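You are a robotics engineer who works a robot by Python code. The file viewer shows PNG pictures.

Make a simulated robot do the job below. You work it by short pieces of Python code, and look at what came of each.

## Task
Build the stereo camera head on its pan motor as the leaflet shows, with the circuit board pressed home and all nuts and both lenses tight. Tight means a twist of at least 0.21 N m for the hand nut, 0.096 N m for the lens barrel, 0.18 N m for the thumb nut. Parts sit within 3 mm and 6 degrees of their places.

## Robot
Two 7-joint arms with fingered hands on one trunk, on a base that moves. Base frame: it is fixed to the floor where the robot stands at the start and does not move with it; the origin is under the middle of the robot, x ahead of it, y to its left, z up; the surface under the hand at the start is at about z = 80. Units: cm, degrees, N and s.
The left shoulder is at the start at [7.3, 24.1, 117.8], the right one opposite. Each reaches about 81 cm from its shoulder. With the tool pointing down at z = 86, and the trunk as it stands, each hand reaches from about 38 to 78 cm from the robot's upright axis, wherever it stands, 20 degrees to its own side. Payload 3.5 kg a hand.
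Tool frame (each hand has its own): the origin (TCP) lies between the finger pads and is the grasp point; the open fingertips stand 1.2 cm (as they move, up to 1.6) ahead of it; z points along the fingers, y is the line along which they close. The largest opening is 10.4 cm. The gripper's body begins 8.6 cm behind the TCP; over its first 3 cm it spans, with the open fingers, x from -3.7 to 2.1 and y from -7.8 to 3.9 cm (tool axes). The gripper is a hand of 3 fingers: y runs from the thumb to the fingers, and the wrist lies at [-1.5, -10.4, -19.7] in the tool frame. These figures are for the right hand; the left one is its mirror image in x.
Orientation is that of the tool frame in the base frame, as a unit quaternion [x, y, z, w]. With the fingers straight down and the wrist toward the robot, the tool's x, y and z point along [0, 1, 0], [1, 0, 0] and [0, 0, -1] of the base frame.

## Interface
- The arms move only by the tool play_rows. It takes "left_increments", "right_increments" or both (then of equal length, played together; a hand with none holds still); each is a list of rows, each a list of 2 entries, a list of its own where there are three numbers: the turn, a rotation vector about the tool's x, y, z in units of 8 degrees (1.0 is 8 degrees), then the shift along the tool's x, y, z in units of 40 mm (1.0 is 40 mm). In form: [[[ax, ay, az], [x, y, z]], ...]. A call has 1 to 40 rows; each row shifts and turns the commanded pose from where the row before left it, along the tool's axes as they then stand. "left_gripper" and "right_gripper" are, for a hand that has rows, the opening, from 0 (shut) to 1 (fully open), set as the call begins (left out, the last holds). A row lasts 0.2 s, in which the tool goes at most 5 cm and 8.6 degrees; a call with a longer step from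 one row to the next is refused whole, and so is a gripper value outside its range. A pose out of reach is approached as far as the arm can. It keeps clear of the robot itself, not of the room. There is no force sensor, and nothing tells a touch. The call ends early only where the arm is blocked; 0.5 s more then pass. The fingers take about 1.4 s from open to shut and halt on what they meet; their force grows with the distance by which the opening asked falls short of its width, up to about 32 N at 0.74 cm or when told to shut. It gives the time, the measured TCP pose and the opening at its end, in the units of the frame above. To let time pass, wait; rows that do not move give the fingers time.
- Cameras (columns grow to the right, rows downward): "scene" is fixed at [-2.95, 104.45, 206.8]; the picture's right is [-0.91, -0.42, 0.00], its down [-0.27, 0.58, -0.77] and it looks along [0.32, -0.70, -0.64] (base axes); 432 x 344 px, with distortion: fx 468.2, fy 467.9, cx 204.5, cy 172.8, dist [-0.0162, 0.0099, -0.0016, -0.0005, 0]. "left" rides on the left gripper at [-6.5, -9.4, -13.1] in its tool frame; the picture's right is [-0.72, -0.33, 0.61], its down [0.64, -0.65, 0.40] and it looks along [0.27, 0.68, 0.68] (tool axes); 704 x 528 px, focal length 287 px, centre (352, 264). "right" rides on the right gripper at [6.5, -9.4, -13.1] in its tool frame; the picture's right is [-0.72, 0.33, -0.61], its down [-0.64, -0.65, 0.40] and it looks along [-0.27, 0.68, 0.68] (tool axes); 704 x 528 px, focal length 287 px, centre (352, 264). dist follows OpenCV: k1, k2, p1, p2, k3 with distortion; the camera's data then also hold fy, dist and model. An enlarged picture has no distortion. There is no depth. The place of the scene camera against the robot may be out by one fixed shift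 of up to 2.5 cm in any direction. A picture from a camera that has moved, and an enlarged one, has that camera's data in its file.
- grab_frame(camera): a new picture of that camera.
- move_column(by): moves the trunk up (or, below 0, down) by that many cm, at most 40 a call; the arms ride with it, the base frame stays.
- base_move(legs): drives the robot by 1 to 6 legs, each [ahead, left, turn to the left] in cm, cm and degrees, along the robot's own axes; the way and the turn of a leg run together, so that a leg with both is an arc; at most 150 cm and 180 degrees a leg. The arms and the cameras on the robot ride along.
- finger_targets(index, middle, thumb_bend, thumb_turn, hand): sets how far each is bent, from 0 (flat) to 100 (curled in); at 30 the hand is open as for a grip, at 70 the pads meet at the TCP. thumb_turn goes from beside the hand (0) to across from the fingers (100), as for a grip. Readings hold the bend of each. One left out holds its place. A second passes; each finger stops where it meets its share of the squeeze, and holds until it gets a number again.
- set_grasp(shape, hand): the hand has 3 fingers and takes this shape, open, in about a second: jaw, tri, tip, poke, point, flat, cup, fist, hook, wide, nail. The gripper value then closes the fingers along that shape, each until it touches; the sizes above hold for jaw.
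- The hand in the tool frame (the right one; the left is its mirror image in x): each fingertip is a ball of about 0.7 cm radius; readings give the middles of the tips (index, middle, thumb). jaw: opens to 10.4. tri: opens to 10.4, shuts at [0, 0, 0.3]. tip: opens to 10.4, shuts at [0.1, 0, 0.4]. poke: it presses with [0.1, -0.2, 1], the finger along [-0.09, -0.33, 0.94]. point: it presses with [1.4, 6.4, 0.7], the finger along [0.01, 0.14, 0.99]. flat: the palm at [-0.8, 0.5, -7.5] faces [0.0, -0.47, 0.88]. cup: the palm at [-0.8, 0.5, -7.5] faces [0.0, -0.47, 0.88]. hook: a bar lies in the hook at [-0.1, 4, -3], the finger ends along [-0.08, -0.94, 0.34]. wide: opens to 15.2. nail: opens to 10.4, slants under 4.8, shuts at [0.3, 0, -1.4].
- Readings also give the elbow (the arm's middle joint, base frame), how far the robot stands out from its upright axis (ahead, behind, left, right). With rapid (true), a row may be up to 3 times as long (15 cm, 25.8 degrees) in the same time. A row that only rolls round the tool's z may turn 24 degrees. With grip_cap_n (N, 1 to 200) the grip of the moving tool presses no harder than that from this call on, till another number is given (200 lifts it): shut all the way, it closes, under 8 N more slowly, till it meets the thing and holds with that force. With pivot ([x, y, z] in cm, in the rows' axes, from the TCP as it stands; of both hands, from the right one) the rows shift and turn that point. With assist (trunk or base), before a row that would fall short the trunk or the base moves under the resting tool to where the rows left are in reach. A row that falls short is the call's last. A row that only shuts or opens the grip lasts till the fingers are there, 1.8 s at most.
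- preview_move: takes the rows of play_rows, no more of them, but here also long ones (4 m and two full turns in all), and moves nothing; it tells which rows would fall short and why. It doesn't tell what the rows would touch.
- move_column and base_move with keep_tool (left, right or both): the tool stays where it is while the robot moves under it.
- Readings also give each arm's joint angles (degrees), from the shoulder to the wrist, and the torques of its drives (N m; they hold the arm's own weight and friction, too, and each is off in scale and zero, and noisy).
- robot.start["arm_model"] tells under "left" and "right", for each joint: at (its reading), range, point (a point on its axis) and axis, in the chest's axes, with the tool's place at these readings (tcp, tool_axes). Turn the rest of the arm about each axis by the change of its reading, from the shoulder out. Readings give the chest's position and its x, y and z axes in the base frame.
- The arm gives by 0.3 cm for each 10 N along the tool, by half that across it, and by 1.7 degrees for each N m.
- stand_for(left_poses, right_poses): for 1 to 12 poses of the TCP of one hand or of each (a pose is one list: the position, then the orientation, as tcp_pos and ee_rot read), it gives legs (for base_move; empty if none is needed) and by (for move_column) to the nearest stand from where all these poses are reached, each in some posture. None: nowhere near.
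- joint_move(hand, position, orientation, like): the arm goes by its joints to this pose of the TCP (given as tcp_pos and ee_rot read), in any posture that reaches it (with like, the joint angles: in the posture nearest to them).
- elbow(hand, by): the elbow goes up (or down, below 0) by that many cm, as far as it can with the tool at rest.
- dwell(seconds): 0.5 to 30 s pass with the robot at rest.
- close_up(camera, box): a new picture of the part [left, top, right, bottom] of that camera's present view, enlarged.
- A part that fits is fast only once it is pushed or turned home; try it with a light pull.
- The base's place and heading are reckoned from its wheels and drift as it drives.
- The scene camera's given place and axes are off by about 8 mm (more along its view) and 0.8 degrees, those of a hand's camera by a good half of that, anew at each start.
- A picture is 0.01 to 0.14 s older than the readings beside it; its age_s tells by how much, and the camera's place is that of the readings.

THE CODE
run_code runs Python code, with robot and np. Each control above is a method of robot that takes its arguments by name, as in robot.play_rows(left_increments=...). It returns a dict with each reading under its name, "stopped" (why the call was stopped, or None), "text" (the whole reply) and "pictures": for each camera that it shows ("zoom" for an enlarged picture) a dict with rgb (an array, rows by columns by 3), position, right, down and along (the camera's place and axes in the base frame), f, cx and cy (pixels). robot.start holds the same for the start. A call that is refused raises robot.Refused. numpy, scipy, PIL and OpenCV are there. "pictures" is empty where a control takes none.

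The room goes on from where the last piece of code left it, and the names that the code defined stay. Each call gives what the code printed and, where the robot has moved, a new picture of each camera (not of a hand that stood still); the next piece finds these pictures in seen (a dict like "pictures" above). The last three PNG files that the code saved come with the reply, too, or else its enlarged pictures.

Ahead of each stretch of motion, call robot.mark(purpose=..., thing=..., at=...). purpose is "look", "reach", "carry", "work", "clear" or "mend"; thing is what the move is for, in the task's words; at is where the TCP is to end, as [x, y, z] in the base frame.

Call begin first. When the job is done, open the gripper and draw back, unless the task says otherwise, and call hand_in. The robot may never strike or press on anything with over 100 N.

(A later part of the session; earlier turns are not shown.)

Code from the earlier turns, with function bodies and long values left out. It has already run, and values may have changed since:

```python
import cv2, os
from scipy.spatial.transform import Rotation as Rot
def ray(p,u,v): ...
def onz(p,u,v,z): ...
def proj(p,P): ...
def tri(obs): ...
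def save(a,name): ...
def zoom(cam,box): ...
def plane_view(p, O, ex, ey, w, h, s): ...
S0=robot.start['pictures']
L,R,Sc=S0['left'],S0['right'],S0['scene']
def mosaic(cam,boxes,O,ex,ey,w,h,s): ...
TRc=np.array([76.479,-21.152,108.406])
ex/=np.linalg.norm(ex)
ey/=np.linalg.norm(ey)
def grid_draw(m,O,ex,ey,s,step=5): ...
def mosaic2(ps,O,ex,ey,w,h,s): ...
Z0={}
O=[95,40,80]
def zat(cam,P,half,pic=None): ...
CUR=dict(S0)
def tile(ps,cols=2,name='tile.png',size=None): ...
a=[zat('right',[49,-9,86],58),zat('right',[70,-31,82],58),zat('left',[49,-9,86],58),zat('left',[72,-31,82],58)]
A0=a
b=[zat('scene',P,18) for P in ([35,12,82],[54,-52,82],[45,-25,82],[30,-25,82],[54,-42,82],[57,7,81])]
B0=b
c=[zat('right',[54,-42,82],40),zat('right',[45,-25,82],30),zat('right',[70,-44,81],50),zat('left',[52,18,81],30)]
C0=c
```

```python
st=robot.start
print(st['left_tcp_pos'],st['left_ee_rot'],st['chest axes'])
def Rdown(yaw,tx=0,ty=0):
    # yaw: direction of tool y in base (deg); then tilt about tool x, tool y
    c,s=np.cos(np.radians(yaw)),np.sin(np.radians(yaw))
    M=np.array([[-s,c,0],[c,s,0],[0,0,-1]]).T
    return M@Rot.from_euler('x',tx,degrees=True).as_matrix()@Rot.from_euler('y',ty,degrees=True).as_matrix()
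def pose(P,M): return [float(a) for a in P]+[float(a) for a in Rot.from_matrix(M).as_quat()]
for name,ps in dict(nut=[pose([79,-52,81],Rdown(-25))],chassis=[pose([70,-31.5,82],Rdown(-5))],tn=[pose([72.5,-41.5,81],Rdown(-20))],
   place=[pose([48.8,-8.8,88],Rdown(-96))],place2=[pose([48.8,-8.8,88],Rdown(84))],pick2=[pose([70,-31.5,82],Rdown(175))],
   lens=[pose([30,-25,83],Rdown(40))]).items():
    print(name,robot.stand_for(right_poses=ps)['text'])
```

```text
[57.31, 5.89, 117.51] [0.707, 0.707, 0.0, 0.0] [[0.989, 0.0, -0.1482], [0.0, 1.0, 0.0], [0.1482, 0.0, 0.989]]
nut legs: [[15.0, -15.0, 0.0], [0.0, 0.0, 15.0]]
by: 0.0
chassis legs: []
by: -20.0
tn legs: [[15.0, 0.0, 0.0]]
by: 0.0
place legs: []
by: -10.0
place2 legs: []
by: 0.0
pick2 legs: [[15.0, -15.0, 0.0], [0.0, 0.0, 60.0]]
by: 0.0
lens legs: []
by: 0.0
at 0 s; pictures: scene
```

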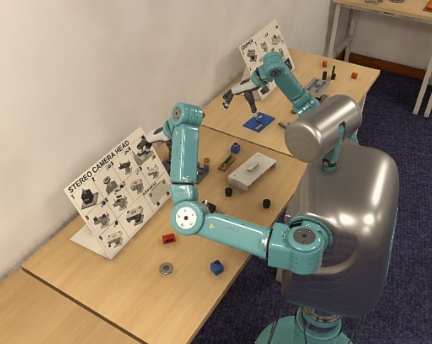

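```python
from scipy.optimize import least_squares
AM=robot.start['arm_model']
def rod(a,t):
    K=np.array([[0,-a[2],a[1]],[a[2],0,-a[0]],[-a[1],a[0],0]])
    return np.eye(3)+np.sin(t)*K+(1-np.cos(t))*K@K
ARM={h:dict(at=np.array(AM[h]['at']),rng=np.array(AM[h]['range']),pt=np.array(AM[h]['point']),ax=np.array([a/np.linalg.norm(a) for a in np.array(AM[h]['axis'])]),tcp=np.array(AM[h]['tcp']),T=Rot.from_matrix(np.array(AM[h]['tool_axes']).T).as_matrix()) for h in AM}
def fk(h,q,chest,full=False):
    A=ARM[h]; Rm=np.eye(3); t=np.zeros(3); pts=[];axs=[]
    for i in range(7):
        pts.append(Rm@A['pt'][i]+t); axs.append(Rm@A['ax'][i])
        Ri=rod(A['ax'][i],np.radians(q[i]-A['at'][i]))
        t=t+Rm@(A['pt'][i]-Ri@A['pt'][i]); Rm=Rm@Ri
    cp,cR=chest
    P=cR@(Rm@A['tcp']+t)+cp; M=cR@Rm@A['T']
    if full: return P,M,np.array(pts)@cR.T+cp,np.array(axs)@cR.T
    return P,M
def ik(h,P,M,chest,q0,it=60,pull=0.0):
    A=ARM[h]; q=np.array(q0,float); lo=A['rng'][:,0]+1; hi=A['rng'][:,1]-1; mid=(lo+hi)/2
    for k in range(it):
        p,m,pts,axs=fk(h,q,chest,True)
        e=np.r_[P-p,20*Rot.from_matrix(M@m.T).as_rotvec()]
        if np.linalg.norm(e)<0.02 and k>3: break
        J=np.r_[np.cross(axs,p-pts).T,20*axs.T]
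        n=np.linalg.norm(e); 
        if n>8: e=e*8/n
        free=np.ones(7,bool)
        for _ in range(3):
            Jf=J*free
            Ji=Jf.T@np.linalg.inv(Jf@Jf.T+0.5*np.eye(6))
            dq=np.degrees(Ji@e)
            if pull and k<it-15: dq+=(np.eye(7)-Ji@Jf)@(-pull*20*((q-mid)/(hi-mid))**5)*free
            bad=((q+dq<lo)&(q<=lo+1e-6))|((q+dq>hi)&(q>=hi-1e-6))
            if not (bad&free).any(): break
            free&=~bad
        q=np.clip(q+dq,lo,hi)
    p,m=fk(h,q,chest)
    return q,np.linalg.norm(np.r_[P-p,20*Rot.from_matrix(M@m.T).as_rotvec()])
def chest_of(r): return np.array(r['chest position']),Rot.from_matrix(np.array(r['chest axes']).T).as_matrix()
CH0=chest_of(st)
print(fk('left',st['left_joint angles'],CH0,True)[2])
def yawrange(h,P,chest,q0,y0=0,tx=0,ty=0):
    P=np.array(P,float)
    q,e=ik(h,P,Rdown(y0,tx,ty),chest,q0,100,0.3)
    if e>0.2: return 'no',round(e,1)
    out=[]
    for s in (-1,1):
        qq=q.copy(); y=y0
        while abs(y-y0)<360:
            q2,e=ik(h,P,Rdown(y+5*s,tx,ty),chest,qq,30,0.3)
            if e>0.2 or abs(q2-qq).max()>35: break
            qq=q2;y+=5*s
        out.append((y,qq.round()))
    return out
for h in ('left','right'):
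    for P in ([48.8,-8.8,88],[48.8,-8.8,98]):
        print(h,P,yawrange(h,P,CH0,st[h+'_joint angles']))
print(yawrange('left',[51.7,17.5,81],CH0,st['left_joint angles']))
print(yawrange('left',[35,12,82],CH0,st['left_joint angles']))
```

```text
[[  7.398  17.32  117.794]
 [  7.398  24.02  117.794]
 [ 16.372  25.015 117.211]
 [ 37.663  25.364 117.909]
 [ 42.537  19.953 123.796]
 [ 46.967   7.321 137.183]
 [ 50.275   7.325 132.779]]
left [48.8, -8.8, 88] [(-140, array([  84.,  -19.,  -73.,   19.,  101.,  -93., -103.])), (55, array([  79.,  -22.,  -85.,   56.,   39., -114.,  126.]))]
left [48.8, -8.8, 98] [(-145, array([  95.,  -19.,  -73.,   22.,  108., -102., -100.])), (55, array([ 103.,  -21.,  -96.,   61.,   70., -112.,  132.]))]
right [48.8, -8.8, 88] [(-120, array([ 114.,  -14., -146.,   62.,  135.,  -89.,  171.])), (225, array([  94.,   -1., -105.,   54.,  101., -112., -169.]))]
right [48.8, -8.8, 98] [(-125, array([ 126.,  -12., -143.,   64.,  142.,  -97.,  171.])), (225, array([ 110.,   -0., -112.,   59.,  118., -114., -169.]))]
[(-200, array([  82.,    3.,  -94.,   31.,   91., -110., -171.])), (125, array([  79.,    9.,  -89.,   54.,   70., -114.,  171.]))]
[(-285, array([ 110.,   -3., -135.,  116.,   88.,  -81., -171.])), (60, array([  83.,   16., -111.,  122.,   58., -114.,  171.]))]
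at 0 s; pictures: none, as the robot has not moved
```

```python
p=zoom('scene',[216,150,432,344]); im=p['rgb'].copy()
im=cv2.resize(im,None,fx=2.5,fy=2.5,interpolation=cv2.INTER_CUBIC)
def dot(im,p,P,s=1,c=(255,255,0),t=None):
    u,v=proj(p,P)*s; cv2.circle(im,(int(u),int(v)),3,c,-1)
    if t is not None: cv2.putText(im,str(t),(int(u)+4,int(v)),0,0.45,c,1)
for z in range(0,130,10):
    dot(im,p,[0,0,z],2.5,t=z); dot(im,p,[15,0,z],2.5,(255,0,0),t=z)
save(im,'t1.png')
print(onz(Sc,191,343,80),onz(Sc,305,170,80),onz(Sc,22,268,80))
```

```text
[31.154 39.895 80.   ] [ 22.201 -52.079  80.   ] [95.387 39.088 80.   ]
at 0 s; pictures: t1.png
```

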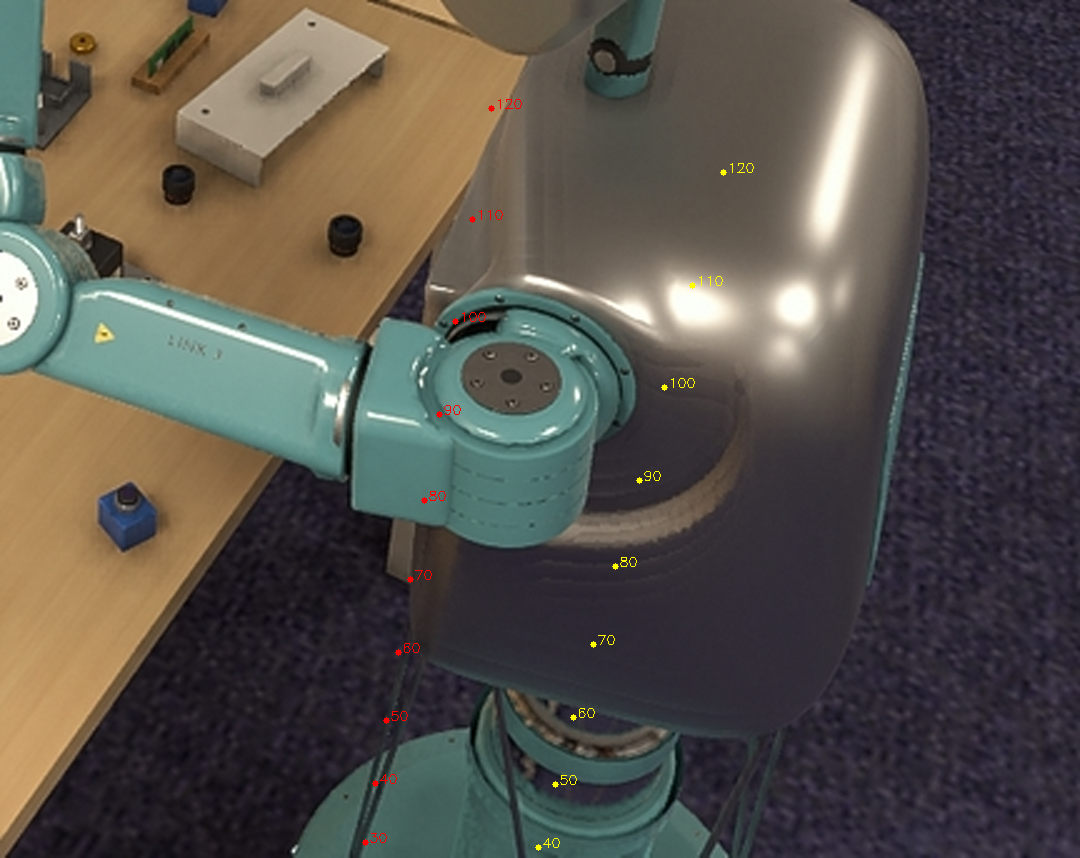

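```python
def ony(p,u,v,y):
    d=ray(p,u,v); o=np.array(p['position']); return o+d*(y-o[1])/d[1]
for uv in [(415,650),(412,520),(388,572),(425,285),(500,120),(530,55),(760,738),(865,620)]:
    print(uv,[ony(p,uv[0]/2.5,uv[1]/2.5,y).round(1) for y in (17,10,0,-15)])
for x in (70,73,76,79,82):
    r=robot.stand_for(right_poses=[pose([x,-24,81],Rdown(0))]); print(x,r['legs'],r['by'])
for by in [(5,-20)]:
    r=robot.stand_for(right_poses=[pose([79.3-5,-51.6+22,81],Rdown(-5))]); print(r['legs'],r['by'])
    r=robot.stand_for(right_poses=[pose([69.5-5,-31.3+22,81.5],Rdown(84))]); print(r['legs'],r['by'])
```

```text
(415, 650) [array([10.9, 17. , 84.9]), array([12.1, 10. , 75.1]), array([13.6,  0. , 61.2]), array([ 16. , -15. ,  40.2])]
(412, 520) [array([12.7, 17. , 98.3]), array([13.9, 10. , 89.6]), array([15.7,  0. , 77.2]), array([ 18.4, -15. ,  58.6])]
(388, 572) [array([13.7, 17. , 92.2]), array([15., 10., 83.]), array([16.9,  0. , 69.9]), array([ 19.8, -15. ,  50.2])]
(425, 285) [array([ 14.2,  17. , 119.6]), array([ 15.6,  10. , 112.6]), array([ 17.5,   0. , 102.6]), array([ 20.5, -15. ,  87.7])]
(500, 120) [array([ 11.5,  17. , 133.5]), array([ 12.7,  10. , 127.6]), array([ 14.3,   0. , 119.3]), array([ 16.8, -15. , 106.7])]
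(530, 55) [array([ 10.6,  17. , 138.4]), array([ 11.6,  10. , 132.9]), array([ 13.2,   0. , 125.1]), array([ 15.5, -15. , 113.4])]
(760, 738) [array([-12. ,  17. ,  88.9]), array([-12.7,  10. ,  79.5]), array([-13.7,   0. ,  66. ]), array([-15.3, -15. ,  45.8])]
(865, 620) [array([-15.1,  17. , 103.5]), array([-16.1,  10. ,  95.2]), array([-17.5,  -0. ,  83.4]), array([-19.5, -15. ,  65.7])]
70 [] -20.0
73 [[7.5, 0.0, 0.0]] -10.0
76 [[15.0, 0.0, 0.0]] 0.0
79 [[7.5, 0.0, 0.0], [0.0, 0.0, 15.0]] -10.0
82 [[15.0, 0.0, 0.0], [0.0, 0.0, 15.0]] 0.0
[[7.5, 0.0, 0.0]] -10.0
[[15.0, 0.0, 0.0]] 0.0
at 0 s; pictures: scene
```

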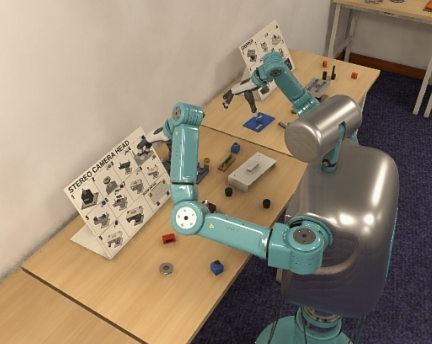

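```python
print({k:v for k,v in A0[0].items() if k!='rgb'})
print({k:v for k,v in B0[0].items() if k!='rgb'})
g=robot.grab_frame(camera='left'); print({k:v for k,v in g['pictures']['left'].items() if k!='rgb'}); print(g.keys())
def movebase(ch,x,y,hd):
    Rz=Rot.from_euler('z',hd,degrees=True).as_matrix()
    return Rz@ch[0]+[x,y,0],Rz@ch[1]
CHA=movebase(CH0,3,-22,15)
qr=st['right_joint angles'];ql=st['left_joint angles']
for n,h,P,y in [('nut','right',[79.3,-51.6,81.2],0),('chassis','right',[69.5,-31.3,81.3],60),('motor','right',[48.8,-8.8,89],20),('motorhi','right',[48.8,-8.8,96],20),('tnL','right',[53,0,93],20),('tnR','right',[51,-17.5,93],20),('red','left',[57,6.5,82],0),('motorL','left',[46,-8.8,90],0),('tnL','left',[53,0,93],0)]:
    print(n,yawrange(h,P,CHA,qr if h=='right' else ql,y))
```

```text
{'position': array([ 36.44, -26.95, 128.33]), 'right': array([ 0.327, -0.719,  0.614]), 'down': array([-0.652, -0.642, -0.404]), 'along': array([ 0.684, -0.269, -0.678]), 'f': 1743.0, 'cx': 2136.3, 'cy': 406.6, 'age_s': 0.053}
{'position': array([ -2.95, 104.45, 206.8 ]), 'right': array([-0.908, -0.418,  0.   ]), 'down': array([-0.269,  0.584, -0.765]), 'along': array([ 0.32 , -0.695, -0.643]), 'f': 5611.2, 'cx': 65.6, 'cy': -948.0, 'age_s': 0.034}
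{'position': array([ 47.94,  -0.71, 130.78]), 'right': array([-0.326, -0.719, -0.613]), 'down': array([-0.653,  0.64 , -0.404]), 'along': array([ 0.683,  0.269, -0.679]), 'f': 287.2, 'cx': 352.0, 'cy': 264.0, 'age_s': 0.023}
dict_keys(['stopped', 'text', 'taken', 'pictures'])
nut [(-55, array([ 74.,  20., -37.,  18.,   7., -65.,  72.])), (25, array([ 74.,  31., -27.,  11.,  65., -50., -48.]))]
chassis [(-85, array([  71.,   -2.,  -31.,   25.,   -7., -100.,  113.])), (95, array([ 73.,  20., -42.,  22.,  83., -80., -91.]))]
motor [(-95, array([ 100.,  -21., -120.,   44.,  108., -107.,  171.])), (205, array([  89.,  -22.,  -94.,   14.,  105., -114., -151.]))]
motorhi [(-95, array([ 110.,  -20., -119.,   49.,  116., -110.,  171.])), (220, array([ 105.,  -22., -127.,   27.,  140., -114., -161.]))]
tnL [(-35, array([  91.,  -22.,  -90.,   48.,   50., -105.,  117.])), (135, array([ 91., -20., -66.,  10.,  99., -88., -93.]))]
tnR [(-105, array([ 123.,  -14., -145.,   68.,  140.,  -90.,  171.])), (250, array([ 102.,    1., -106.,   66.,  105., -113., -171.]))]
red [(-90, array([  80.,    3.,  -56.,    9.,   92.,  -85., -106.])), (110, array([  73.,  -13.,  -48.,   24.,    7., -105.,  123.]))]
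motorL [(-225, array([  97.,  -10., -106.,   60.,  103., -112., -170.])), (120, array([ 118.,  -21., -138.,   67.,  130.,  -90.,  171.]))]
tnL [(-140, array([  92.,   -7.,  -78.,   13.,  103., -113., -131.])), (150, array([ 100.,  -21., -146.,   15.,  135., -114.,  163.]))]
at 0 s; pictures: none, as the robot has not moved
```

```python
def camR(p): return Rot.from_matrix(np.array([p['right'],p['down'],p['along']]).T).as_matrix()
def with_pose(p,pos,Rm):
    q=dict(p); q['position']=np.array(pos); q['right'],q['down'],q['along']=Rm[:,0],Rm[:,1],Rm[:,2]; return q
def warp(ps,O,ex,ey,w,h,s):
    out=np.zeros((int(h*s),int(w*s),3),np.uint8); okk=np.zeros(out.shape[:2],bool)
    U,V=np.meshgrid((np.arange(int(w*s))+.5)/s,(np.arange(int(h*s))+.5)/s)
    P=np.array(O)+U[...,None]*np.array(ex)+V[...,None]*np.array(ey)
    for p in ps:
        m=proj(p,P).astype(np.float32)-0.5
        im=cv2.remap(p['rgb'],m[...,0],m[...,1],cv2.INTER_CUBIC)
        H,W=p['rgb'].shape[:2]
        ok=(m[...,0]>1)&(m[...,0]<W-2)&(m[...,1]>1)&(m[...,1]<H-2)&(((P-p['position'])@p['along'])>0)
        out[ok]=im[ok]; okk|=ok
    return out,okk
LF=dict(O=TRc-ex*42+ey*1.5,ex=ex.copy(),ey=ey.copy(),w=43,h=27.5,s=24)
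def lf_zooms(cam,base,bw=None):
    H,W=base['rgb'].shape[:2]
    U,V=np.meshgrid(np.linspace(2,40,20),np.linspace(1,26,14))
    P=(LF['O']+U[...,None]*LF['ex']+V[...,None]*LF['ey']).reshape(-1,3)
    dep=(P-base['position'])@base['along']; m=proj(base,P)
    ok=(dep>3)&(m[:,0]>0)&(m[:,0]<W)&(m[:,1]>0)&(m[:,1]<H)
    if ok.sum()<6: return []
    m=m[ok]; bw=bw or (240 if cam!='scene' else 80); bh=int(bw*H/W)
    x0,y0=np.maximum(m.min(0)-8,0); x1,y1=np.minimum(m.max(0)+8,[W,H])
    nx=int(np.ceil((x1-x0)/(bw-10))); ny=int(np.ceil((y1-y0)/(bh-10))); out=[]
    for i in range(nx):
        for j in range(ny):
            x=int(min(x0+i*(bw-10),W-bw)); y=int(min(y0+j*(bh-10),H-bh))
            if ((m[:,0]>x)&(m[:,0]<x+bw)&(m[:,1]>y)&(m[:,1]<y+bh)).sum()>=2: out.append(zoom(cam,[x,y,x+bw,y+bh]))
    return out
def gray(a): return cv2.GaussianBlur(cv2.cvtColor(a,cv2.COLOR_RGB2GRAY).astype(np.float32),(0,0),1.0)
zl=lf_zooms('left',L)
Iref,okref=warp(zl,**LF); Gref=gray(Iref)
mask=cv2.erode(okref.astype(np.uint8),np.ones((50,50)))*255
mask[:190,:290]=0; mask[:,:75]=0; mask[:,945:]=0; mask[615:]=0
fp=cv2.goodFeaturesToTrack(Gref,110,0.02,30,mask=mask,blockSize=9)[:,0].round().astype(int)
def lfP(uv,LF=LF): 
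    uv=np.atleast_2d(uv); return LF['O']+(uv[:,:1]+.5)/LF['s']*LF['ex']+(uv[:,1:]+.5)/LF['s']*LF['ey']
def match(G,ok,Gref,fp,hw=16,sr=50,thr=0.85):
    out={}
    Gp=cv2.copyMakeBorder(G,sr+hw,sr+hw,sr+hw,sr+hw,cv2.BORDER_CONSTANT); okp=np.pad(ok,sr+hw)
    for i,(u,v) in enumerate(fp):
        T=Gref[v-hw:v+hw+1,u-hw:u+hw+1]
        if T.shape!=(2*hw+1,2*hw+1): continue
        c=cv2.matchTemplate(Gp[v:v+2*(sr+hw)+1,u:u+2*(sr+hw)+1],T,cv2.TM_CCOEFF_NORMED)
        _,mx,_,(a,b)=cv2.minMaxLoc(c)
        if mx<thr or a in(0,2*sr) or b in (0,2*sr): continue
        if not okp[v+b:v+b+2*hw+1,u+a:u+a+2*hw+1].all(): continue
        da=(c[b,a-1]-c[b,a+1])/(2*(c[b,a-1]-2*mx+c[b,a+1])-1e-9); db=(c[b-1,a]-c[b+1,a])/(2*(c[b-1,a]-2*mx+c[b+1,a])-1e-9)
        out[i]=np.array([u+a-sr+da,v+b-sr+db])
    if len(out)>=6:
        ids=list(out); Hh,inl=cv2.findHomography(fp[ids].astype(np.float32),np.array([out[i] for i in ids],np.float32),cv2.RANSAC,1.5)
        if Hh is None: return {}
        return {i:out[i] for i,k in zip(ids,inl[:,0]) if k}
    return {}
def ncoord(p,P):
    q=(np.atleast_2d(P)-p['position'])@np.array([p['right'],p['down'],p['along']]).T; return q[:,:2]/q[:,2:]
STN=[]
def lf_obs(zs):
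    if not zs: return {}
    I,ok=warp(zs,**LF); mt=match(gray(I),ok,Gref,fp)
    return {('lf',i):ncoord(zs[0],lfP(uv))[0] for i,uv in mt.items()}
STAND=0
def add_station(cam,base,obs):
    STN.append(dict(cam=cam,pos=np.array(base['position']),R=camR(base),stand=STAND,obs=obs,pic=base)); return len(STN)-1
add_station('left',L,{('lf',i):ncoord(L,lfP(uv))[0] for i,uv in enumerate(fp)})
add_station('right',R,lf_obs(lf_zooms('right',R)))
add_station('scene',Sc,lf_obs(lf_zooms('scene',Sc)))
print([len(s['obs']) for s in STN])
im=Iref.copy()
for u,v in fp: cv2.circle(im,(int(u),int(v)),3,(255,0,0),1)
save(im,'t1.png')
```

```text
[110, 86, 9]
at 0 s; pictures: t1.png
```

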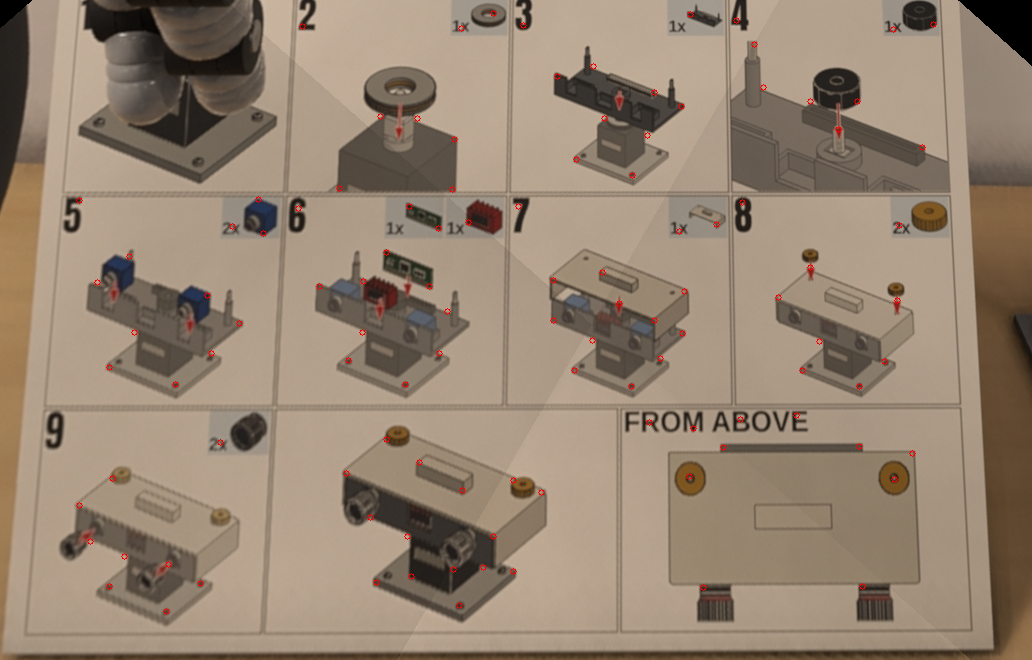

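```python
from scipy.sparse import lil_matrix
def nc(p,u,v): return np.array([(u-p['cx'])/p['f'],(v-p['cy'])/p.get('fy',p['f'])])
def addobs(si,p,d,off=(0,0)):
    for k,(u,v) in d.items(): STN[si]['obs'][k]=nc(p,u-off[0],v-off[1])
addobs(1,A0[0],dict(stud=(209,161),scrFR=(669,459),plFL=(310,86)))
addobs(0,A0[2],dict(stud=(668,729),scrFL=(108,705),plFL=(22,684)),(0,528))
addobs(1,A0[1],dict(c_post=(1191,37),c_h1=(1043,258),c_h2=(1072,285),c_h3=(1042,317),c_h4=(1012,290)),(704,0))
addobs(0,A0[3],dict(c_post=(826,607),c_h1=(1184,817),c_h2=(1247,778),c_h3=(1318,810),c_h4=(1256,851)),(704,528))
CAL=dict(D={c:np.zeros(6) for c in ('left','right','scene')},B={0:np.zeros(3)},N={},X={},plane=None)
def corr_pose(pos,Rm,D,B,N):
    R1=Rm@Rot.from_rotvec(np.radians(D[3:]+N[3:])).as_matrix(); p1=pos+Rm@(D[:3]+N[:3])
    if B is not None:
        Rz=Rot.from_euler('z',B[2],degrees=True).as_matrix(); c=np.array([50,-10,0.])
        p1=Rz@(p1-c)+c+[B[0],B[1],0]; R1=Rz@R1
    return p1,R1
def st_pose(i):
    s=STN[i]; return corr_pose(s['pos'],s['R'],CAL['D'][s['cam']],None if s['cam']=='scene' else CAL['B'].get(s['stand'],np.zeros(3)),CAL['N'].get(i,np.zeros(6)))
def bundle(ref=0,verbose=True,sN=(0.06,0.09)):
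    cnt={}
    for s in STN:
        for k in s['obs']: cnt[k]=cnt.get(k,0)+1
    keys=[k for k in cnt if cnt[k]>=2]; ki={k:i for i,k in enumerate(keys)}
    for k in keys:
        if k not in CAL['X']:
            A=np.zeros((3,3));b=np.zeros(3)
            for i,s in enumerate(STN):
                if k in s['obs']:
                    p1,R1=st_pose(i); d=R1@np.r_[s['obs'][k],1]; d/=np.linalg.norm(d); M=np.eye(3)-np.outer(d,d);A+=M;b+=M@p1
            CAL['X'][k]=np.linalg.solve(A,b)
    cams=['left','right','scene']; stands=sorted({s['stand'] for s in STN}); ns=len(STN)
    lfi=np.array([ki[k] for k in keys if isinstance(k,tuple) and k[0]=='lf'])
    oB=18; oN=oB+3*len(stands); oP=oN+6*ns; oX=oP+3
    if CAL['plane'] is None: CAL['plane']=np.array([70.,0.11,0.38])
    x0=np.r_[np.concatenate([CAL['D'][c] for c in cams]),np.concatenate([CAL['B'].get(s,np.zeros(3)) for s in stands]),np.concatenate([CAL['N'].get(i,np.zeros(6)) for i in range(ns)]),CAL['plane'],np.concatenate([CAL['X'][k] for k in keys])]
    OB=[]
    for s in STN:
        ks=[k for k in s['obs'] if k in ki]
        sg=np.array([(0.0006 if isinstance(k,tuple) else 0.0008)*(0.5 if s['cam']=='scene' else 1) for k in ks])
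        OB.append((np.array([ki[k] for k in ks],int),np.array([s['obs'][k] for k in ks]).reshape(-1,2),sg,ks))
    sD=np.r_[[.3]*3,[.3]*3,[.3]*3,[.3]*3,[1.5]*3,[.6]*3]
    def res(x,split=False):
        X=x[oX:].reshape(-1,3); out=[]
        for i,s in enumerate(STN):
            c=cams.index(s['cam']); b=stands.index(s['stand'])
            p1,R1=corr_pose(s['pos'],s['R'],x[6*c:6*c+6],None if c==2 else x[oB+3*b:oB+3*b+3],x[oN+6*i:oN+6*i+6])
            q=(X[OB[i][0]]-p1)@R1; r=(q[:,:2]/q[:,2:]-OB[i][1])/OB[i][2][:,None]
            if not split: r=r/(1+(r*r).sum(1,keepdims=True)/9)**0.25
            out.append(r.ravel())
        if split: return out
        out.append(x[:18]/sD)
        out.append(np.concatenate([x[oB+3*b:oB+3*b+3]/(1e-3 if s==ref else 2.) for b,s in enumerate(stands)]))
        out.append(x[oN:oP]/np.concatenate([np.r_[[sN[0]]*3,[sN[1]]*3]*(0.01 if s['cam']=='scene' else 1) for s in STN]))
        pl=x[oP:oX]; out.append((X[lfi,0]-pl[0]-pl[1]*X[lfi,1]-pl[2]*(X[lfi,2]-85))/0.01)
        return np.concatenate(out)
    n=len(res(x0)); Sp=lil_matrix((n,len(x0)),dtype=int); r0=0
    for i,s in enumerate(STN):
        c=cams.index(s['cam']); b=stands.index(s['stand']); m=2*len(OB[i][0])
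        Sp[r0:r0+m,6*c:6*c+6]=1; Sp[r0:r0+m,oB+3*b:oB+3*b+3]=1; Sp[r0:r0+m,oN+6*i:oN+6*i+6]=1
        for j,k in enumerate(OB[i][0]): Sp[r0+2*j:r0+2*j+2,oX+3*k:oX+3*k+3]=1
        r0+=m
    for j in range(oP): Sp[r0+j,j]=1
    r0+=oP
    for j,k in enumerate(lfi): Sp[r0+j,oP:oX]=1; Sp[r0+j,oX+3*k:oX+3*k+3]=1
    from scipy.optimize._numdiff import approx_derivative,group_columns
    Sp=Sp.tocsr(); grp=group_columns(Sp); x=x0.copy(); lam=1e-4; r=res(x)
    for it in range(25):
        J=approx_derivative(res,x,method='2-point',abs_step=1e-5,f0=r,sparsity=(Sp,grp)); H=(J.T@J).toarray(); g=J.T@r
        for _ in range(8):
            dx=-np.linalg.solve(H+lam*np.eye(len(x)),g); r2=res(x+dx)
            if r2@r2<=r@r: break
            lam=lam*20+1e-2
        done=r@r-r2@r2<0.01; x=x+dx; r=r2; lam/=10
        if done: break
    sd=np.sqrt(np.diag(np.linalg.inv(H)))
    for c,nm in enumerate(cams): CAL['D'][nm]=x[6*c:6*c+6]
    for b,s in enumerate(stands): CAL['B'][s]=x[oB+3*b:oB+3*b+3]
    for i in range(ns): CAL['N'][i]=x[oN+6*i:oN+6*i+6]
    CAL['plane']=x[oP:oX]
    for k in keys: CAL['X'][k]=x[oX+3*ki[k]:oX+3*ki[k]+3]
    if verbose:
        for c,nm in enumerate(cams): print(nm,CAL['D'][nm],'+-',sd[6*c:6*c+6].round(2))
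        print('B',CAL['B'],'plane',CAL['plane'])
        rs=res(x,True)
        for i,s in enumerate(STN):
            if len(rs[i]) and (verbose==2 or i>=ns-4): print(i,s['cam'],len(rs[i])//2,'rms',np.sqrt((rs[i]**2).mean()).round(2),'N',CAL['N'][i],{k:rs[i][2*j:2*j+2].round(1).tolist() for j,k in enumerate(OB[i][3]) if not isinstance(k,tuple) and abs(rs[i][2*j:2*j+2]).max()>2})
        print({k:CAL['X'][k].round(2).tolist() for k in keys if not isinstance(k,tuple)})
bundle()
```

```text
left [-0.013  0.318 -0.216 -0.07  -0.308 -0.15 ] +- [0.24 0.22 0.23 0.22 0.22 0.21]
right [ 0.158 -0.019  0.241  0.054  0.17   0.019] +- [0.23 0.25 0.22 0.22 0.22 0.2 ]
scene [-2.919 -1.259  0.262  0.098  0.875 -0.287] +- [1.11 1.1  1.29 0.33 0.33 0.34]
B {0: array([-0., -0.,  0.])} plane [71.06   0.111  0.574]
0 left 93 rms 0.31 N [-0.001  0.013 -0.009 -0.006 -0.028 -0.013] {}
1 right 93 rms 0.31 N [ 0.006 -0.001  0.01   0.005  0.015  0.002] {}
2 scene 9 rms 11.51 N [-0. -0.  0.  0.  0. -0.] {}
{'stud': [48.76, -9.41, 90.77], 'plFL': [54.43, -4.24, 80.72], 'c_post': [78.57, -29.88, 85.74], 'c_h1': [70.68, -30.88, 81.56], 'c_h2': [70.51, -32.11, 81.65], 'c_h3': [68.93, -32.0, 81.59], 'c_h4': [69.03, -30.75, 81.53]}
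at 0 s; pictures: none, as the robot has not moved
```

```python
def fix(p,cam,stand=None,N=None):
    B=None if cam=='scene' else CAL['B'].get(STAND if stand is None else stand,np.zeros(3))
    p1,R1=corr_pose(np.array(p['position']),camR(p),CAL['D'][cam],B,np.zeros(6) if N is None else N)
    return with_pose(p,p1,R1)
def fixs(p,i):
    p1,R1=st_pose(i); return with_pose(p,p1,R1)
pl=CAL['plane']; ex=-np.array([pl[1],1,0]); ex/=np.linalg.norm(ex); ey=-np.array([pl[2],0,1]); ey-=ex*(ey@ex); ey/=np.linalg.norm(ey)
P0=np.array([pl[0]+pl[1]*23.0+pl[2]*(80.3-85),23.0,80.3])
LF.update(O=P0-ey*27.5,ex=ex,ey=ey,w=45,h=28)
zl=[fixs(z,0) for z in lf_zooms('left',fixs(L,0))]
Iref,okref=warp(zl,**LF); Gref=gray(Iref)
mask=cv2.erode(okref.astype(np.uint8),np.ones((50,50)))*255
mask[:240,:290]=0; mask[:,:65]=0; mask[:,1005:]=0; mask[625:]=0
fp=cv2.goodFeaturesToTrack(Gref,100,0.02,34,mask=mask,blockSize=9)[:,0].round().astype(int)
def lf_obs(cam,base,si=None):
    f=(lambda z: fix(z,cam)) if si is None else (lambda z: fixs(z,si))
    zs=[f(z) for z in lf_zooms(cam,f(base))]
    if not zs: return {}
    I,ok=warp(zs,**LF); mt=match(gray(I),ok,Gref,fp)
    return {('lf',i):ncoord(zs[0],lfP(uv))[0] for i,uv in mt.items()}
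for s in STN:
    for k in [k for k in s['obs'] if isinstance(k,tuple)]: del s['obs'][k]
for k in [k for k in CAL['X'] if isinstance(k,tuple)]: del CAL['X'][k]
STN[0]['obs'].update({('lf',i):ncoord(zl[0],lfP(uv))[0] for i,uv in enumerate(fp)})
STN[1]['obs'].update(lf_obs('right',R,1))
CAL['D']['scene']=np.zeros(6)
STN[2]['obs'].update(lf_obs('scene',Sc,2))
print([len(s['obs']) for s in STN]); bundle()
im=Iref.copy()
for u,v in fp: cv2.circle(im,(int(u),int(v)),3,(255,0,0),1)
save(im,'t1.png')
```

```text
[108, 92, 94]
left [-0.036  0.236 -0.158 -0.169 -0.021 -0.035] +- [0.23 0.22 0.23 0.21 0.2  0.2 ]
right [ 0.14  -0.06   0.229 -0.115  0.082  0.04 ] +- [0.23 0.25 0.22 0.21 0.21 0.2 ]
scene [-0.094 -0.423  0.082  0.314  0.157  0.637] +- [0.61 0.64 1.24 0.21 0.21 0.22]
B {0: array([-0.,  0.,  0.])} plane [70.705  0.112  0.581]
0 left 106 rms 0.14 N [-0.001  0.009 -0.006 -0.015 -0.002 -0.003] {}
1 right 91 rms 0.17 N [ 0.006 -0.002  0.009 -0.01   0.007  0.004] {}
2 scene 94 rms 0.12 N [-0. -0.  0.  0.  0.  0.] {}
{'stud': [48.62, -9.46, 90.94], 'plFL': [54.22, -4.34, 80.95], 'c_post': [78.17, -29.87, 85.89], 'c_h1': [70.3, -30.84, 81.78], 'c_h2': [70.13, -32.07, 81.88], 'c_h3': [68.56, -31.96, 81.83], 'c_h4': [68.66, -30.72, 81.76]}
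at 0 s; pictures: t1.png
```

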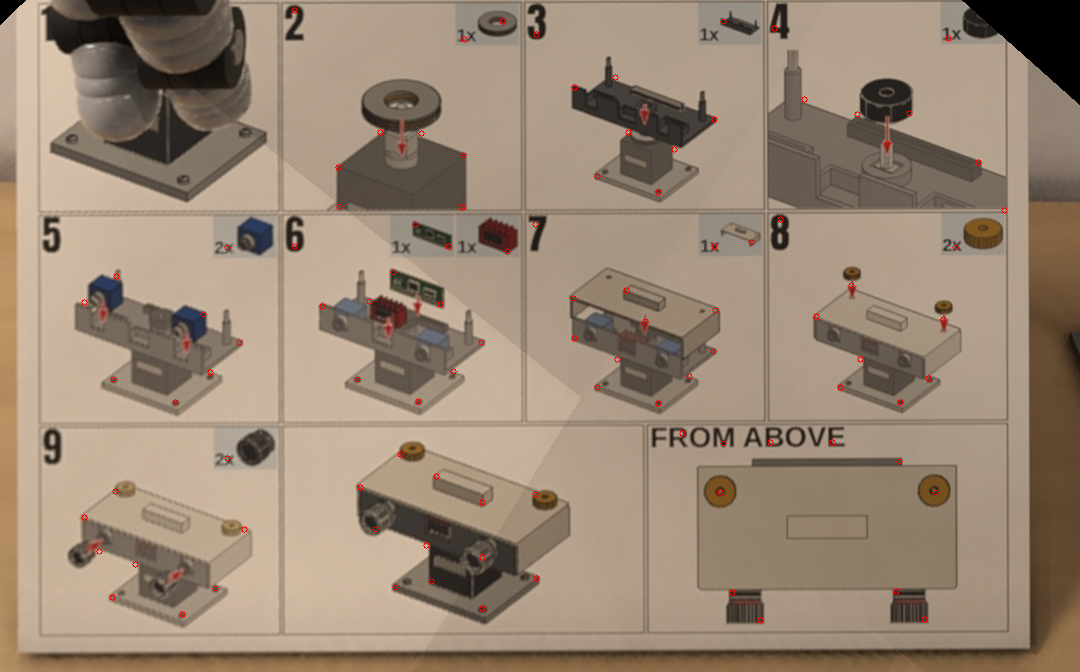

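```python
import inspect
SG_LF=0.0002
src=inspect.getsource(bundle) if False else None
def topv(p,C,half,z=None,s=None,yaw=0,grid=1.0,px=500):
    C=np.array(C,float); s=s or px/(2*half)
    if z is not None: C[2]=z
    c,sn=np.cos(np.radians(yaw)),np.sin(np.radians(yaw)); ex=np.array([sn,-c,0]); ey=np.array([-c,-sn,0])
    I,ok=warp(p if isinstance(p,list) else [p],C-half*ex-half*ey,ex,ey,2*half+1e-6,2*half+1e-6,s)
    I=bright(I); n=I.shape[0]
    if grid:
        for a in np.arange(-np.floor(half/grid),np.floor(half/grid)+1)*grid:
            for b in np.arange(-np.floor(half/grid),np.floor(half/grid)+1)*grid:
                cv2.drawMarker(I,(int(n/2+a*s),int(n/2+b*s)),(0,255,255) if (a or b) else (255,0,0),0,5 if (a or b) else 13,1)
    return I
def bright(I,g=0.7): return (255*(I/255.)**g).astype(np.uint8)
def circ(C,r,n=(0,0,1),k=72):
    n=np.array(n,float);n/=np.linalg.norm(n); a=np.cross(n,[0.3,0.9,0.1]);a/=np.linalg.norm(a);b=np.cross(n,a)
    t=np.linspace(0,2*np.pi,k+1); return np.array(C)+r*(np.cos(t)[:,None]*a+np.sin(t)[:,None]*b)
def over(p,curves,col=(0,255,0),g=0.7):
    im=bright(p['rgb'],g) if isinstance(p,dict) else p
    for c in curves:
        c=np.atleast_2d(c); m=((proj(p,c)-0.5)*16).round().astype(np.int32)
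        if len(m)==1: cv2.circle(im,tuple(int(a) for a in m[0]),32,col,-1,cv2.LINE_AA,4)
        else: cv2.polylines(im,[m],False,col,1,cv2.LINE_AA,4)
    return im
zbL=fixs(C0[3],0); zbS=fixs(zat('scene',[51.3,17.3,80.8],18),2)
zmR=fixs(A0[0],1); zmL=fixs(A0[2],0)
tile([topv(zbL,[51.3,17.3,81],3),topv(zbS,[51.3,17.3,81],3),topv(zmL,[48.62,-9.46,86.5],4,yaw=-6.4),topv(zmR,[48.62,-9.46,86.5],4,yaw=-6.4)],2,'t1.png')
```

```text
at 0 s; pictures: t1.png
```

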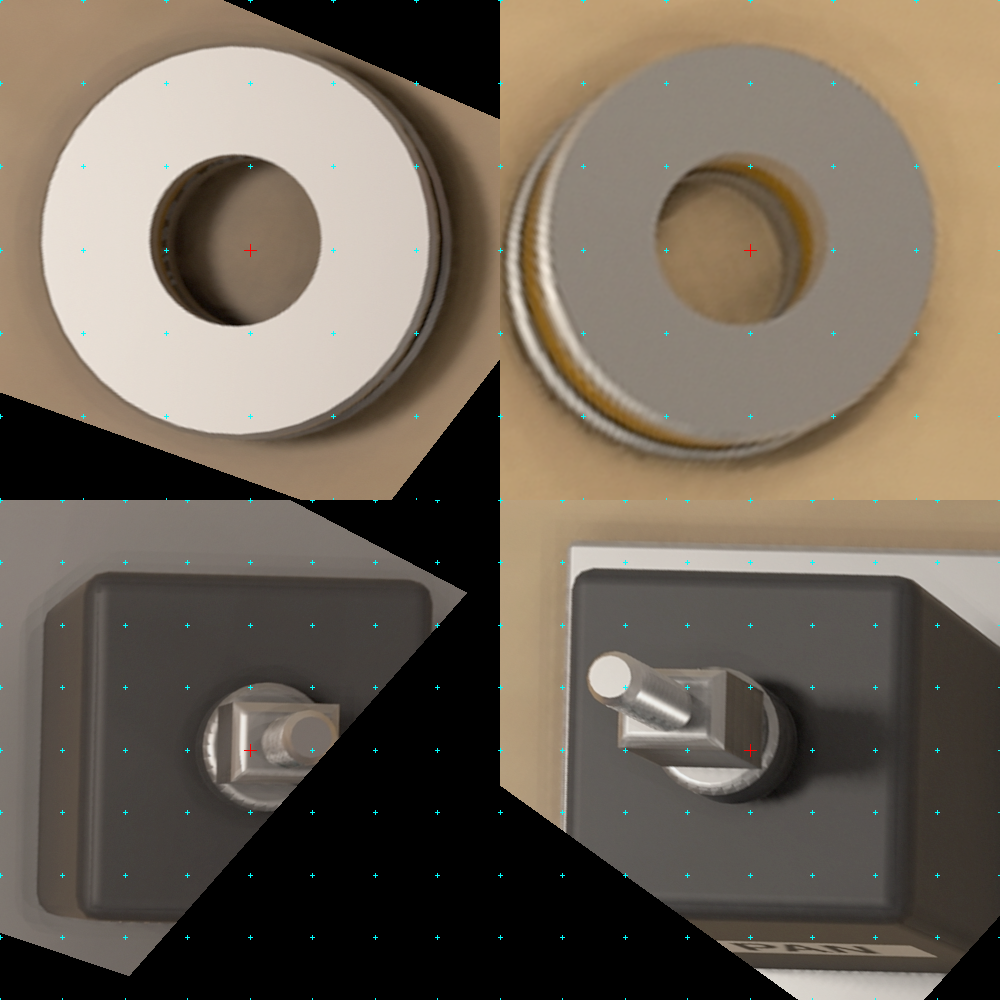

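```python
def toolpose(r,h): return np.array(r[h+'_tcp_pos'],float),Rot.from_quat(r[h+'_ee_rot']).as_matrix()
def tipsW(r,h):
    P,M=toolpose(r,h); return np.array(r[h+'_fingertips'])@M.T+P
def ball(p,C,r): return circ(C,r,np.array(C)-p['position'])
ims=[]
for h,si in (('left',0),('right',1)):
    T=tipsW(st,h)
    for C in (T[:2].mean(0),T[2]):
        z=fixs(zat(h,C,60),si); ims.append(over(z,[ball(z,t,0.7) for t in T]+[t for t in T]))
tile(ims,2,'t1.png')
ims=[]
for h in ('left','right'):
    T=tipsW(st,h); z=fixs(zat('scene',T.mean(0)+[0,0,3],30),2); ims.append(cv2.resize(over(z,[ball(z,t,0.7) for t in T]),None,fx=1.7,fy=1.7))
tile(ims,2,'t2.png')
```

```text
at 0 s; pictures: t1.png, t2.png
```

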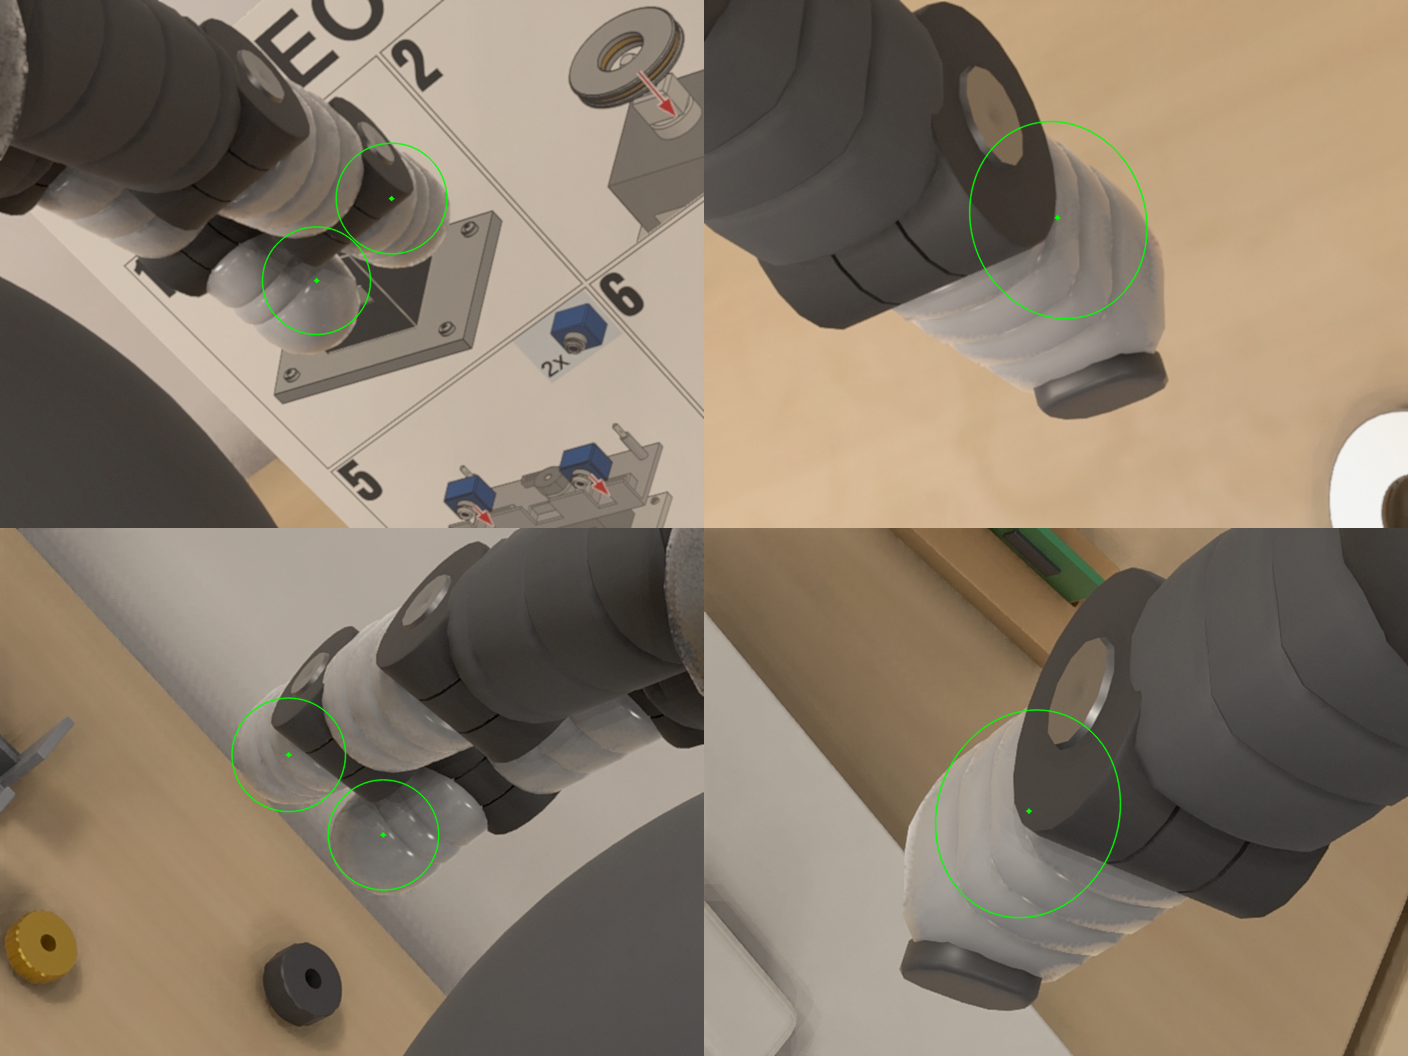

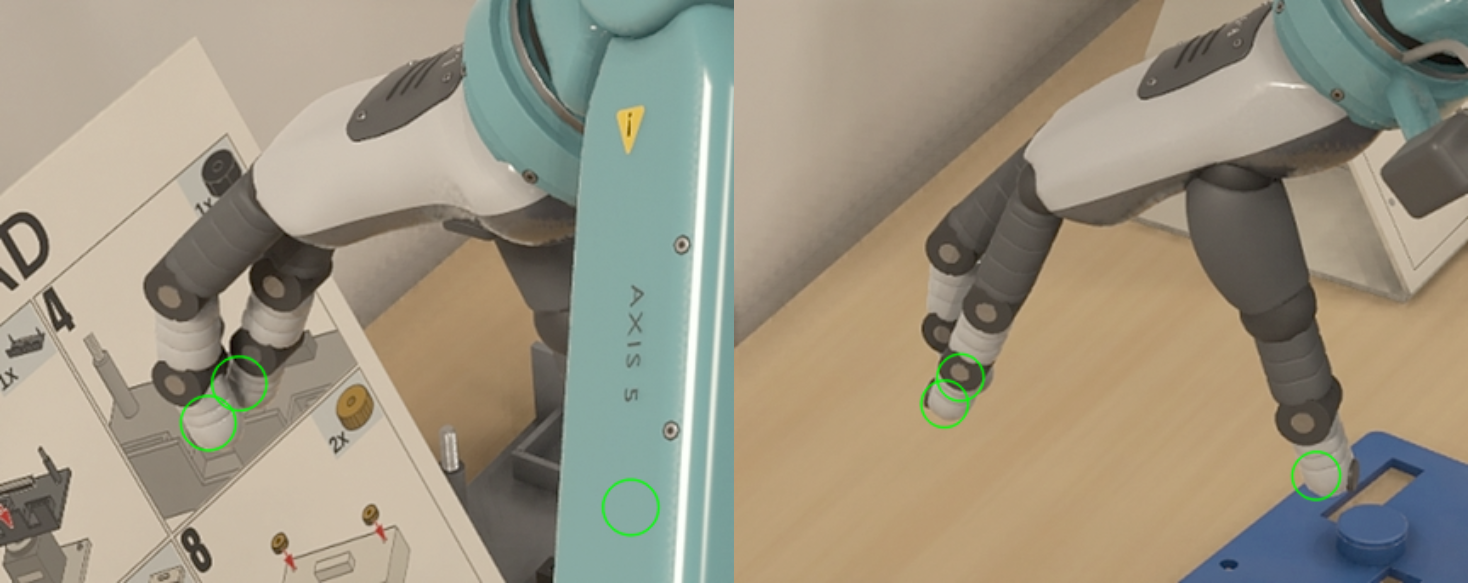

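```python
from scipy.spatial.transform import Slerp
from scipy.ndimage import gaussian_filter1d
CMD={h:(np.array(st[h+'_tcp_pos'],float),Rdown(0)) for h in ('left','right')}
LAST=st
def plan(h,wps,v=3.6,w=7.0,sm=0.9,start=None,n=None):
    P0,M0=start or CMD[h]; Ps=[P0];Ms=[M0];ts=[0]
    for wp in wps:
        P=np.array(wp[0],float); M=Ms[-1] if wp[1] is None else wp[1]; vv=wp[2] if len(wp)>2 else v; ww=wp[3] if len(wp)>3 else w
        d=np.linalg.norm(P-Ps[-1]); a=np.degrees(Rot.from_matrix(Ms[-1].T@M).magnitude())
        ts.append(ts[-1]+max(d/vv,a/ww,1e-3)); Ps.append(P);Ms.append(M)
    T=ts[-1]; pad=2*sm; N=n or int(np.ceil(T+2*pad*0.6))
    dt=0.02; tt=np.arange(-4*sm-dt,T+4*sm+dt,dt); tc=np.clip(tt,0,T)
    Pd=np.stack([np.interp(tc,ts,np.array(Ps)[:,i]) for i in range(3)],1)
    Q=Slerp(ts,Rot.from_matrix(np.array(Ms)))(tc).as_quat()
    sgn=np.r_[1,np.cumprod(np.sign((Q[1:]*Q[:-1]).sum(1)))]; Q=Q*sgn[:,None]
    if sm>0: Pd=gaussian_filter1d(Pd,sm/dt,axis=0,mode='nearest'); Q=gaussian_filter1d(Q,sm/dt,axis=0,mode='nearest')
    s=np.linspace(-pad*0.6,T+pad*0.6,N+1)[1:]
    out=[(np.array([np.interp(t,tt,Pd[:,i]) for i in range(3)]),Rot.from_quat([np.interp(t,tt,Q[:,i]) for i in range(4)]).as_matrix()) for t in s]
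    out[-1]=(Ps[-1],Ms[-1]); return out
def to_rows(h,poses,start=None):
    P,M=start or CMD[h]; rows=[]
    for P2,M2 in poses:
        rows.append([(np.degrees(Rot.from_matrix(M.T@M2).as_rotvec())/8).tolist(),(M.T@(P2-P)/4).tolist()]); P,M=P2,M2
    return rows
def preview(h,poses):
    if len(poses)>40: poses=poses[::-1][::int(np.ceil(len(poses)/40))][::-1]
    return robot.preview_move(**{h+'_increments':to_rows(h,poses)})['text']
def report(r,hs):
    for h in hs:
        P,M=toolpose(r,h); e=P-CMD[h][0]; ea=np.degrees(Rot.from_matrix(M@CMD[h][1].T).as_rotvec())
        print(h,'t',r['time'],'P',P,'err',e.round(2),'ang',ea.round(2),'gap',r[h+'_finger_gap'],'q',np.round(r[h+'_joint angles']).astype(int).tolist(),'stop',r['stopped'])
def play(left=None,right=None,lg=None,rg=None,cap=None,quiet=False,**kw):
    global LAST
    pl={h:list(p) for h,p in (('left',left),('right',right)) if p is not None}
    n=max(len(p) for p in pl.values())
    for h in pl: pl[h]+= [pl[h][-1]]*(n-len(pl[h]))
    k=int(np.ceil(n/40)); cuts=np.linspace(0,n,k+1).round().astype(int)
    for a,b in zip(cuts[:-1],cuts[1:]):
        args={h+'_increments':to_rows(h,pl[h][a:b]) for h in pl}
        if a==0:
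            if lg is not None: args['left_gripper']=float(lg)
            if rg is not None: args['right_gripper']=float(rg)
            if cap is not None: args['grip_cap_n']=cap
        r=robot.play_rows(**args,**kw); LAST=r
        for h in pl: CMD[h]=pl[h][b-1]
        for c,p in r['pictures'].items(): CUR[c]=p
        if r['stopped']:
            print('STOPPED',r['text']); report(r,pl); raise RuntimeError('stopped')
    if not quiet: report(r,pl)
    return r
def go(h,wps,g=None,cap=None,quiet=False,**kw):
    return play(**{h:plan(h,wps,**kw),h[0]+'g':g},cap=cap,quiet=quiet)
def grip(h,g,cap=None,n=1):
    r=play(**{h:[CMD[h]]*n,h[0]+'g':g},cap=cap); print('  tips',r[h+'_fingertips'],'bend',r[h+'_bend']); return r
def gap(cm): return cm/10.4
def look(cam,do=True,verbose=True):
    p=robot.grab_frame(camera=cam)['pictures'][cam]; CUR[cam]=p
    si=add_station(cam,p,lf_obs(cam,p)); STN[si]['read']=LAST; CURS[cam]=si
    print('station',si,cam,len(STN[si]['obs']))
    if do: bundle(verbose=verbose)
    return si
CURS=dict(left=0,right=1,scene=2)
def zs(cam,P,half):
    i=CURS[cam]; return fixs(zat(cam,P,half,fixs(CUR[cam],i)),i)
pre=np.array([51.42,17.46,87.5])
ps=plan('left',[(pre+[0,0,6],Rdown(-18)),(pre,Rdown(-20),2.0)])
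print(len(ps),preview('left',ps))
robot.mark(purpose='reach',thing='bearing',at=[51.4,17.5,81.3])
r=play(left=ps,lg=gap(7.0)); print(r['text'])
```

```text
13 every row is in reach
left fingertips at the last pose, as now bent (base frame): [[56.7, 14.9, 87.2], [57.3, 16.5, 87.1], [45.9, 19.5, 87.3]]
left t 3.0 P [51.48 17.42 87.56] err [ 0.06 -0.04  0.06] ang [ 0.03  0.16 -0.11] gap 7.13 q [56, 46, -58, 114, 41, -70, 39] stop None
time: 3.0
left_tcp_pos: [51.48, 17.42, 87.56]
left_ee_rot: [0.82, 0.573, -0.001, -0.001]
left_finger_gap: 7.13
left_shape: jaw
left_bend: [43.0, 43.0, 42.0, 99.0]
left_fingertips: [[-0.61, 4.16, 0.39], [1.13, 4.23, 0.46], [-0.02, -4.33, 0.31]]
left_joint angles: [56.3, 46.5, -58.0, 114.0, 41.4, -70.3, 39.2]
left_joint torques: [9.34, 2.62, 3.93, 3.6, -0.21, 0.59, 0.01]
left_elbow: [25.1, 44.29, 103.82]
right_tcp_pos: [45.82, -33.39, 115.15]
right_ee_rot: [0.707, 0.707, 0.0, 0.0]
right_finger_gap: 10.37
right_shape: jaw
right_bend: [30.0, 30.0, 30.0, 97.0]
right_fingertips: [[0.63, 5.74, 0.29], [-1.06, 5.92, 0.37], [0.01, -5.83, 0.22]]
right_joint angles: [74.4, 56.1, -19.1, 118.5, 69.0, -115.1, 37.9]
right_joint torques: [12.47, 2.87, 4.17, -0.17, -0.2, 0.77, -0.02]
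right_elbow: [24.7, -48.73, 113.03]
left joints allow a turn about the tool's z of: [190.0, -130.0]
trunk travel left (down, up): [-27.5, 47.9]
robot x, y, heading: [-0.06, -0.05, 0.1]
stands out: [58.8, 24.0, 51.6, 56.3]
chest position: [5.42, -0.03, 118.09]
chest axes: [[0.989, 0.0, -0.1482], [0.0, 1.0, 0.0], [0.1482, 0.0, 0.989]]
at 3 s; pictures: scene, left
```

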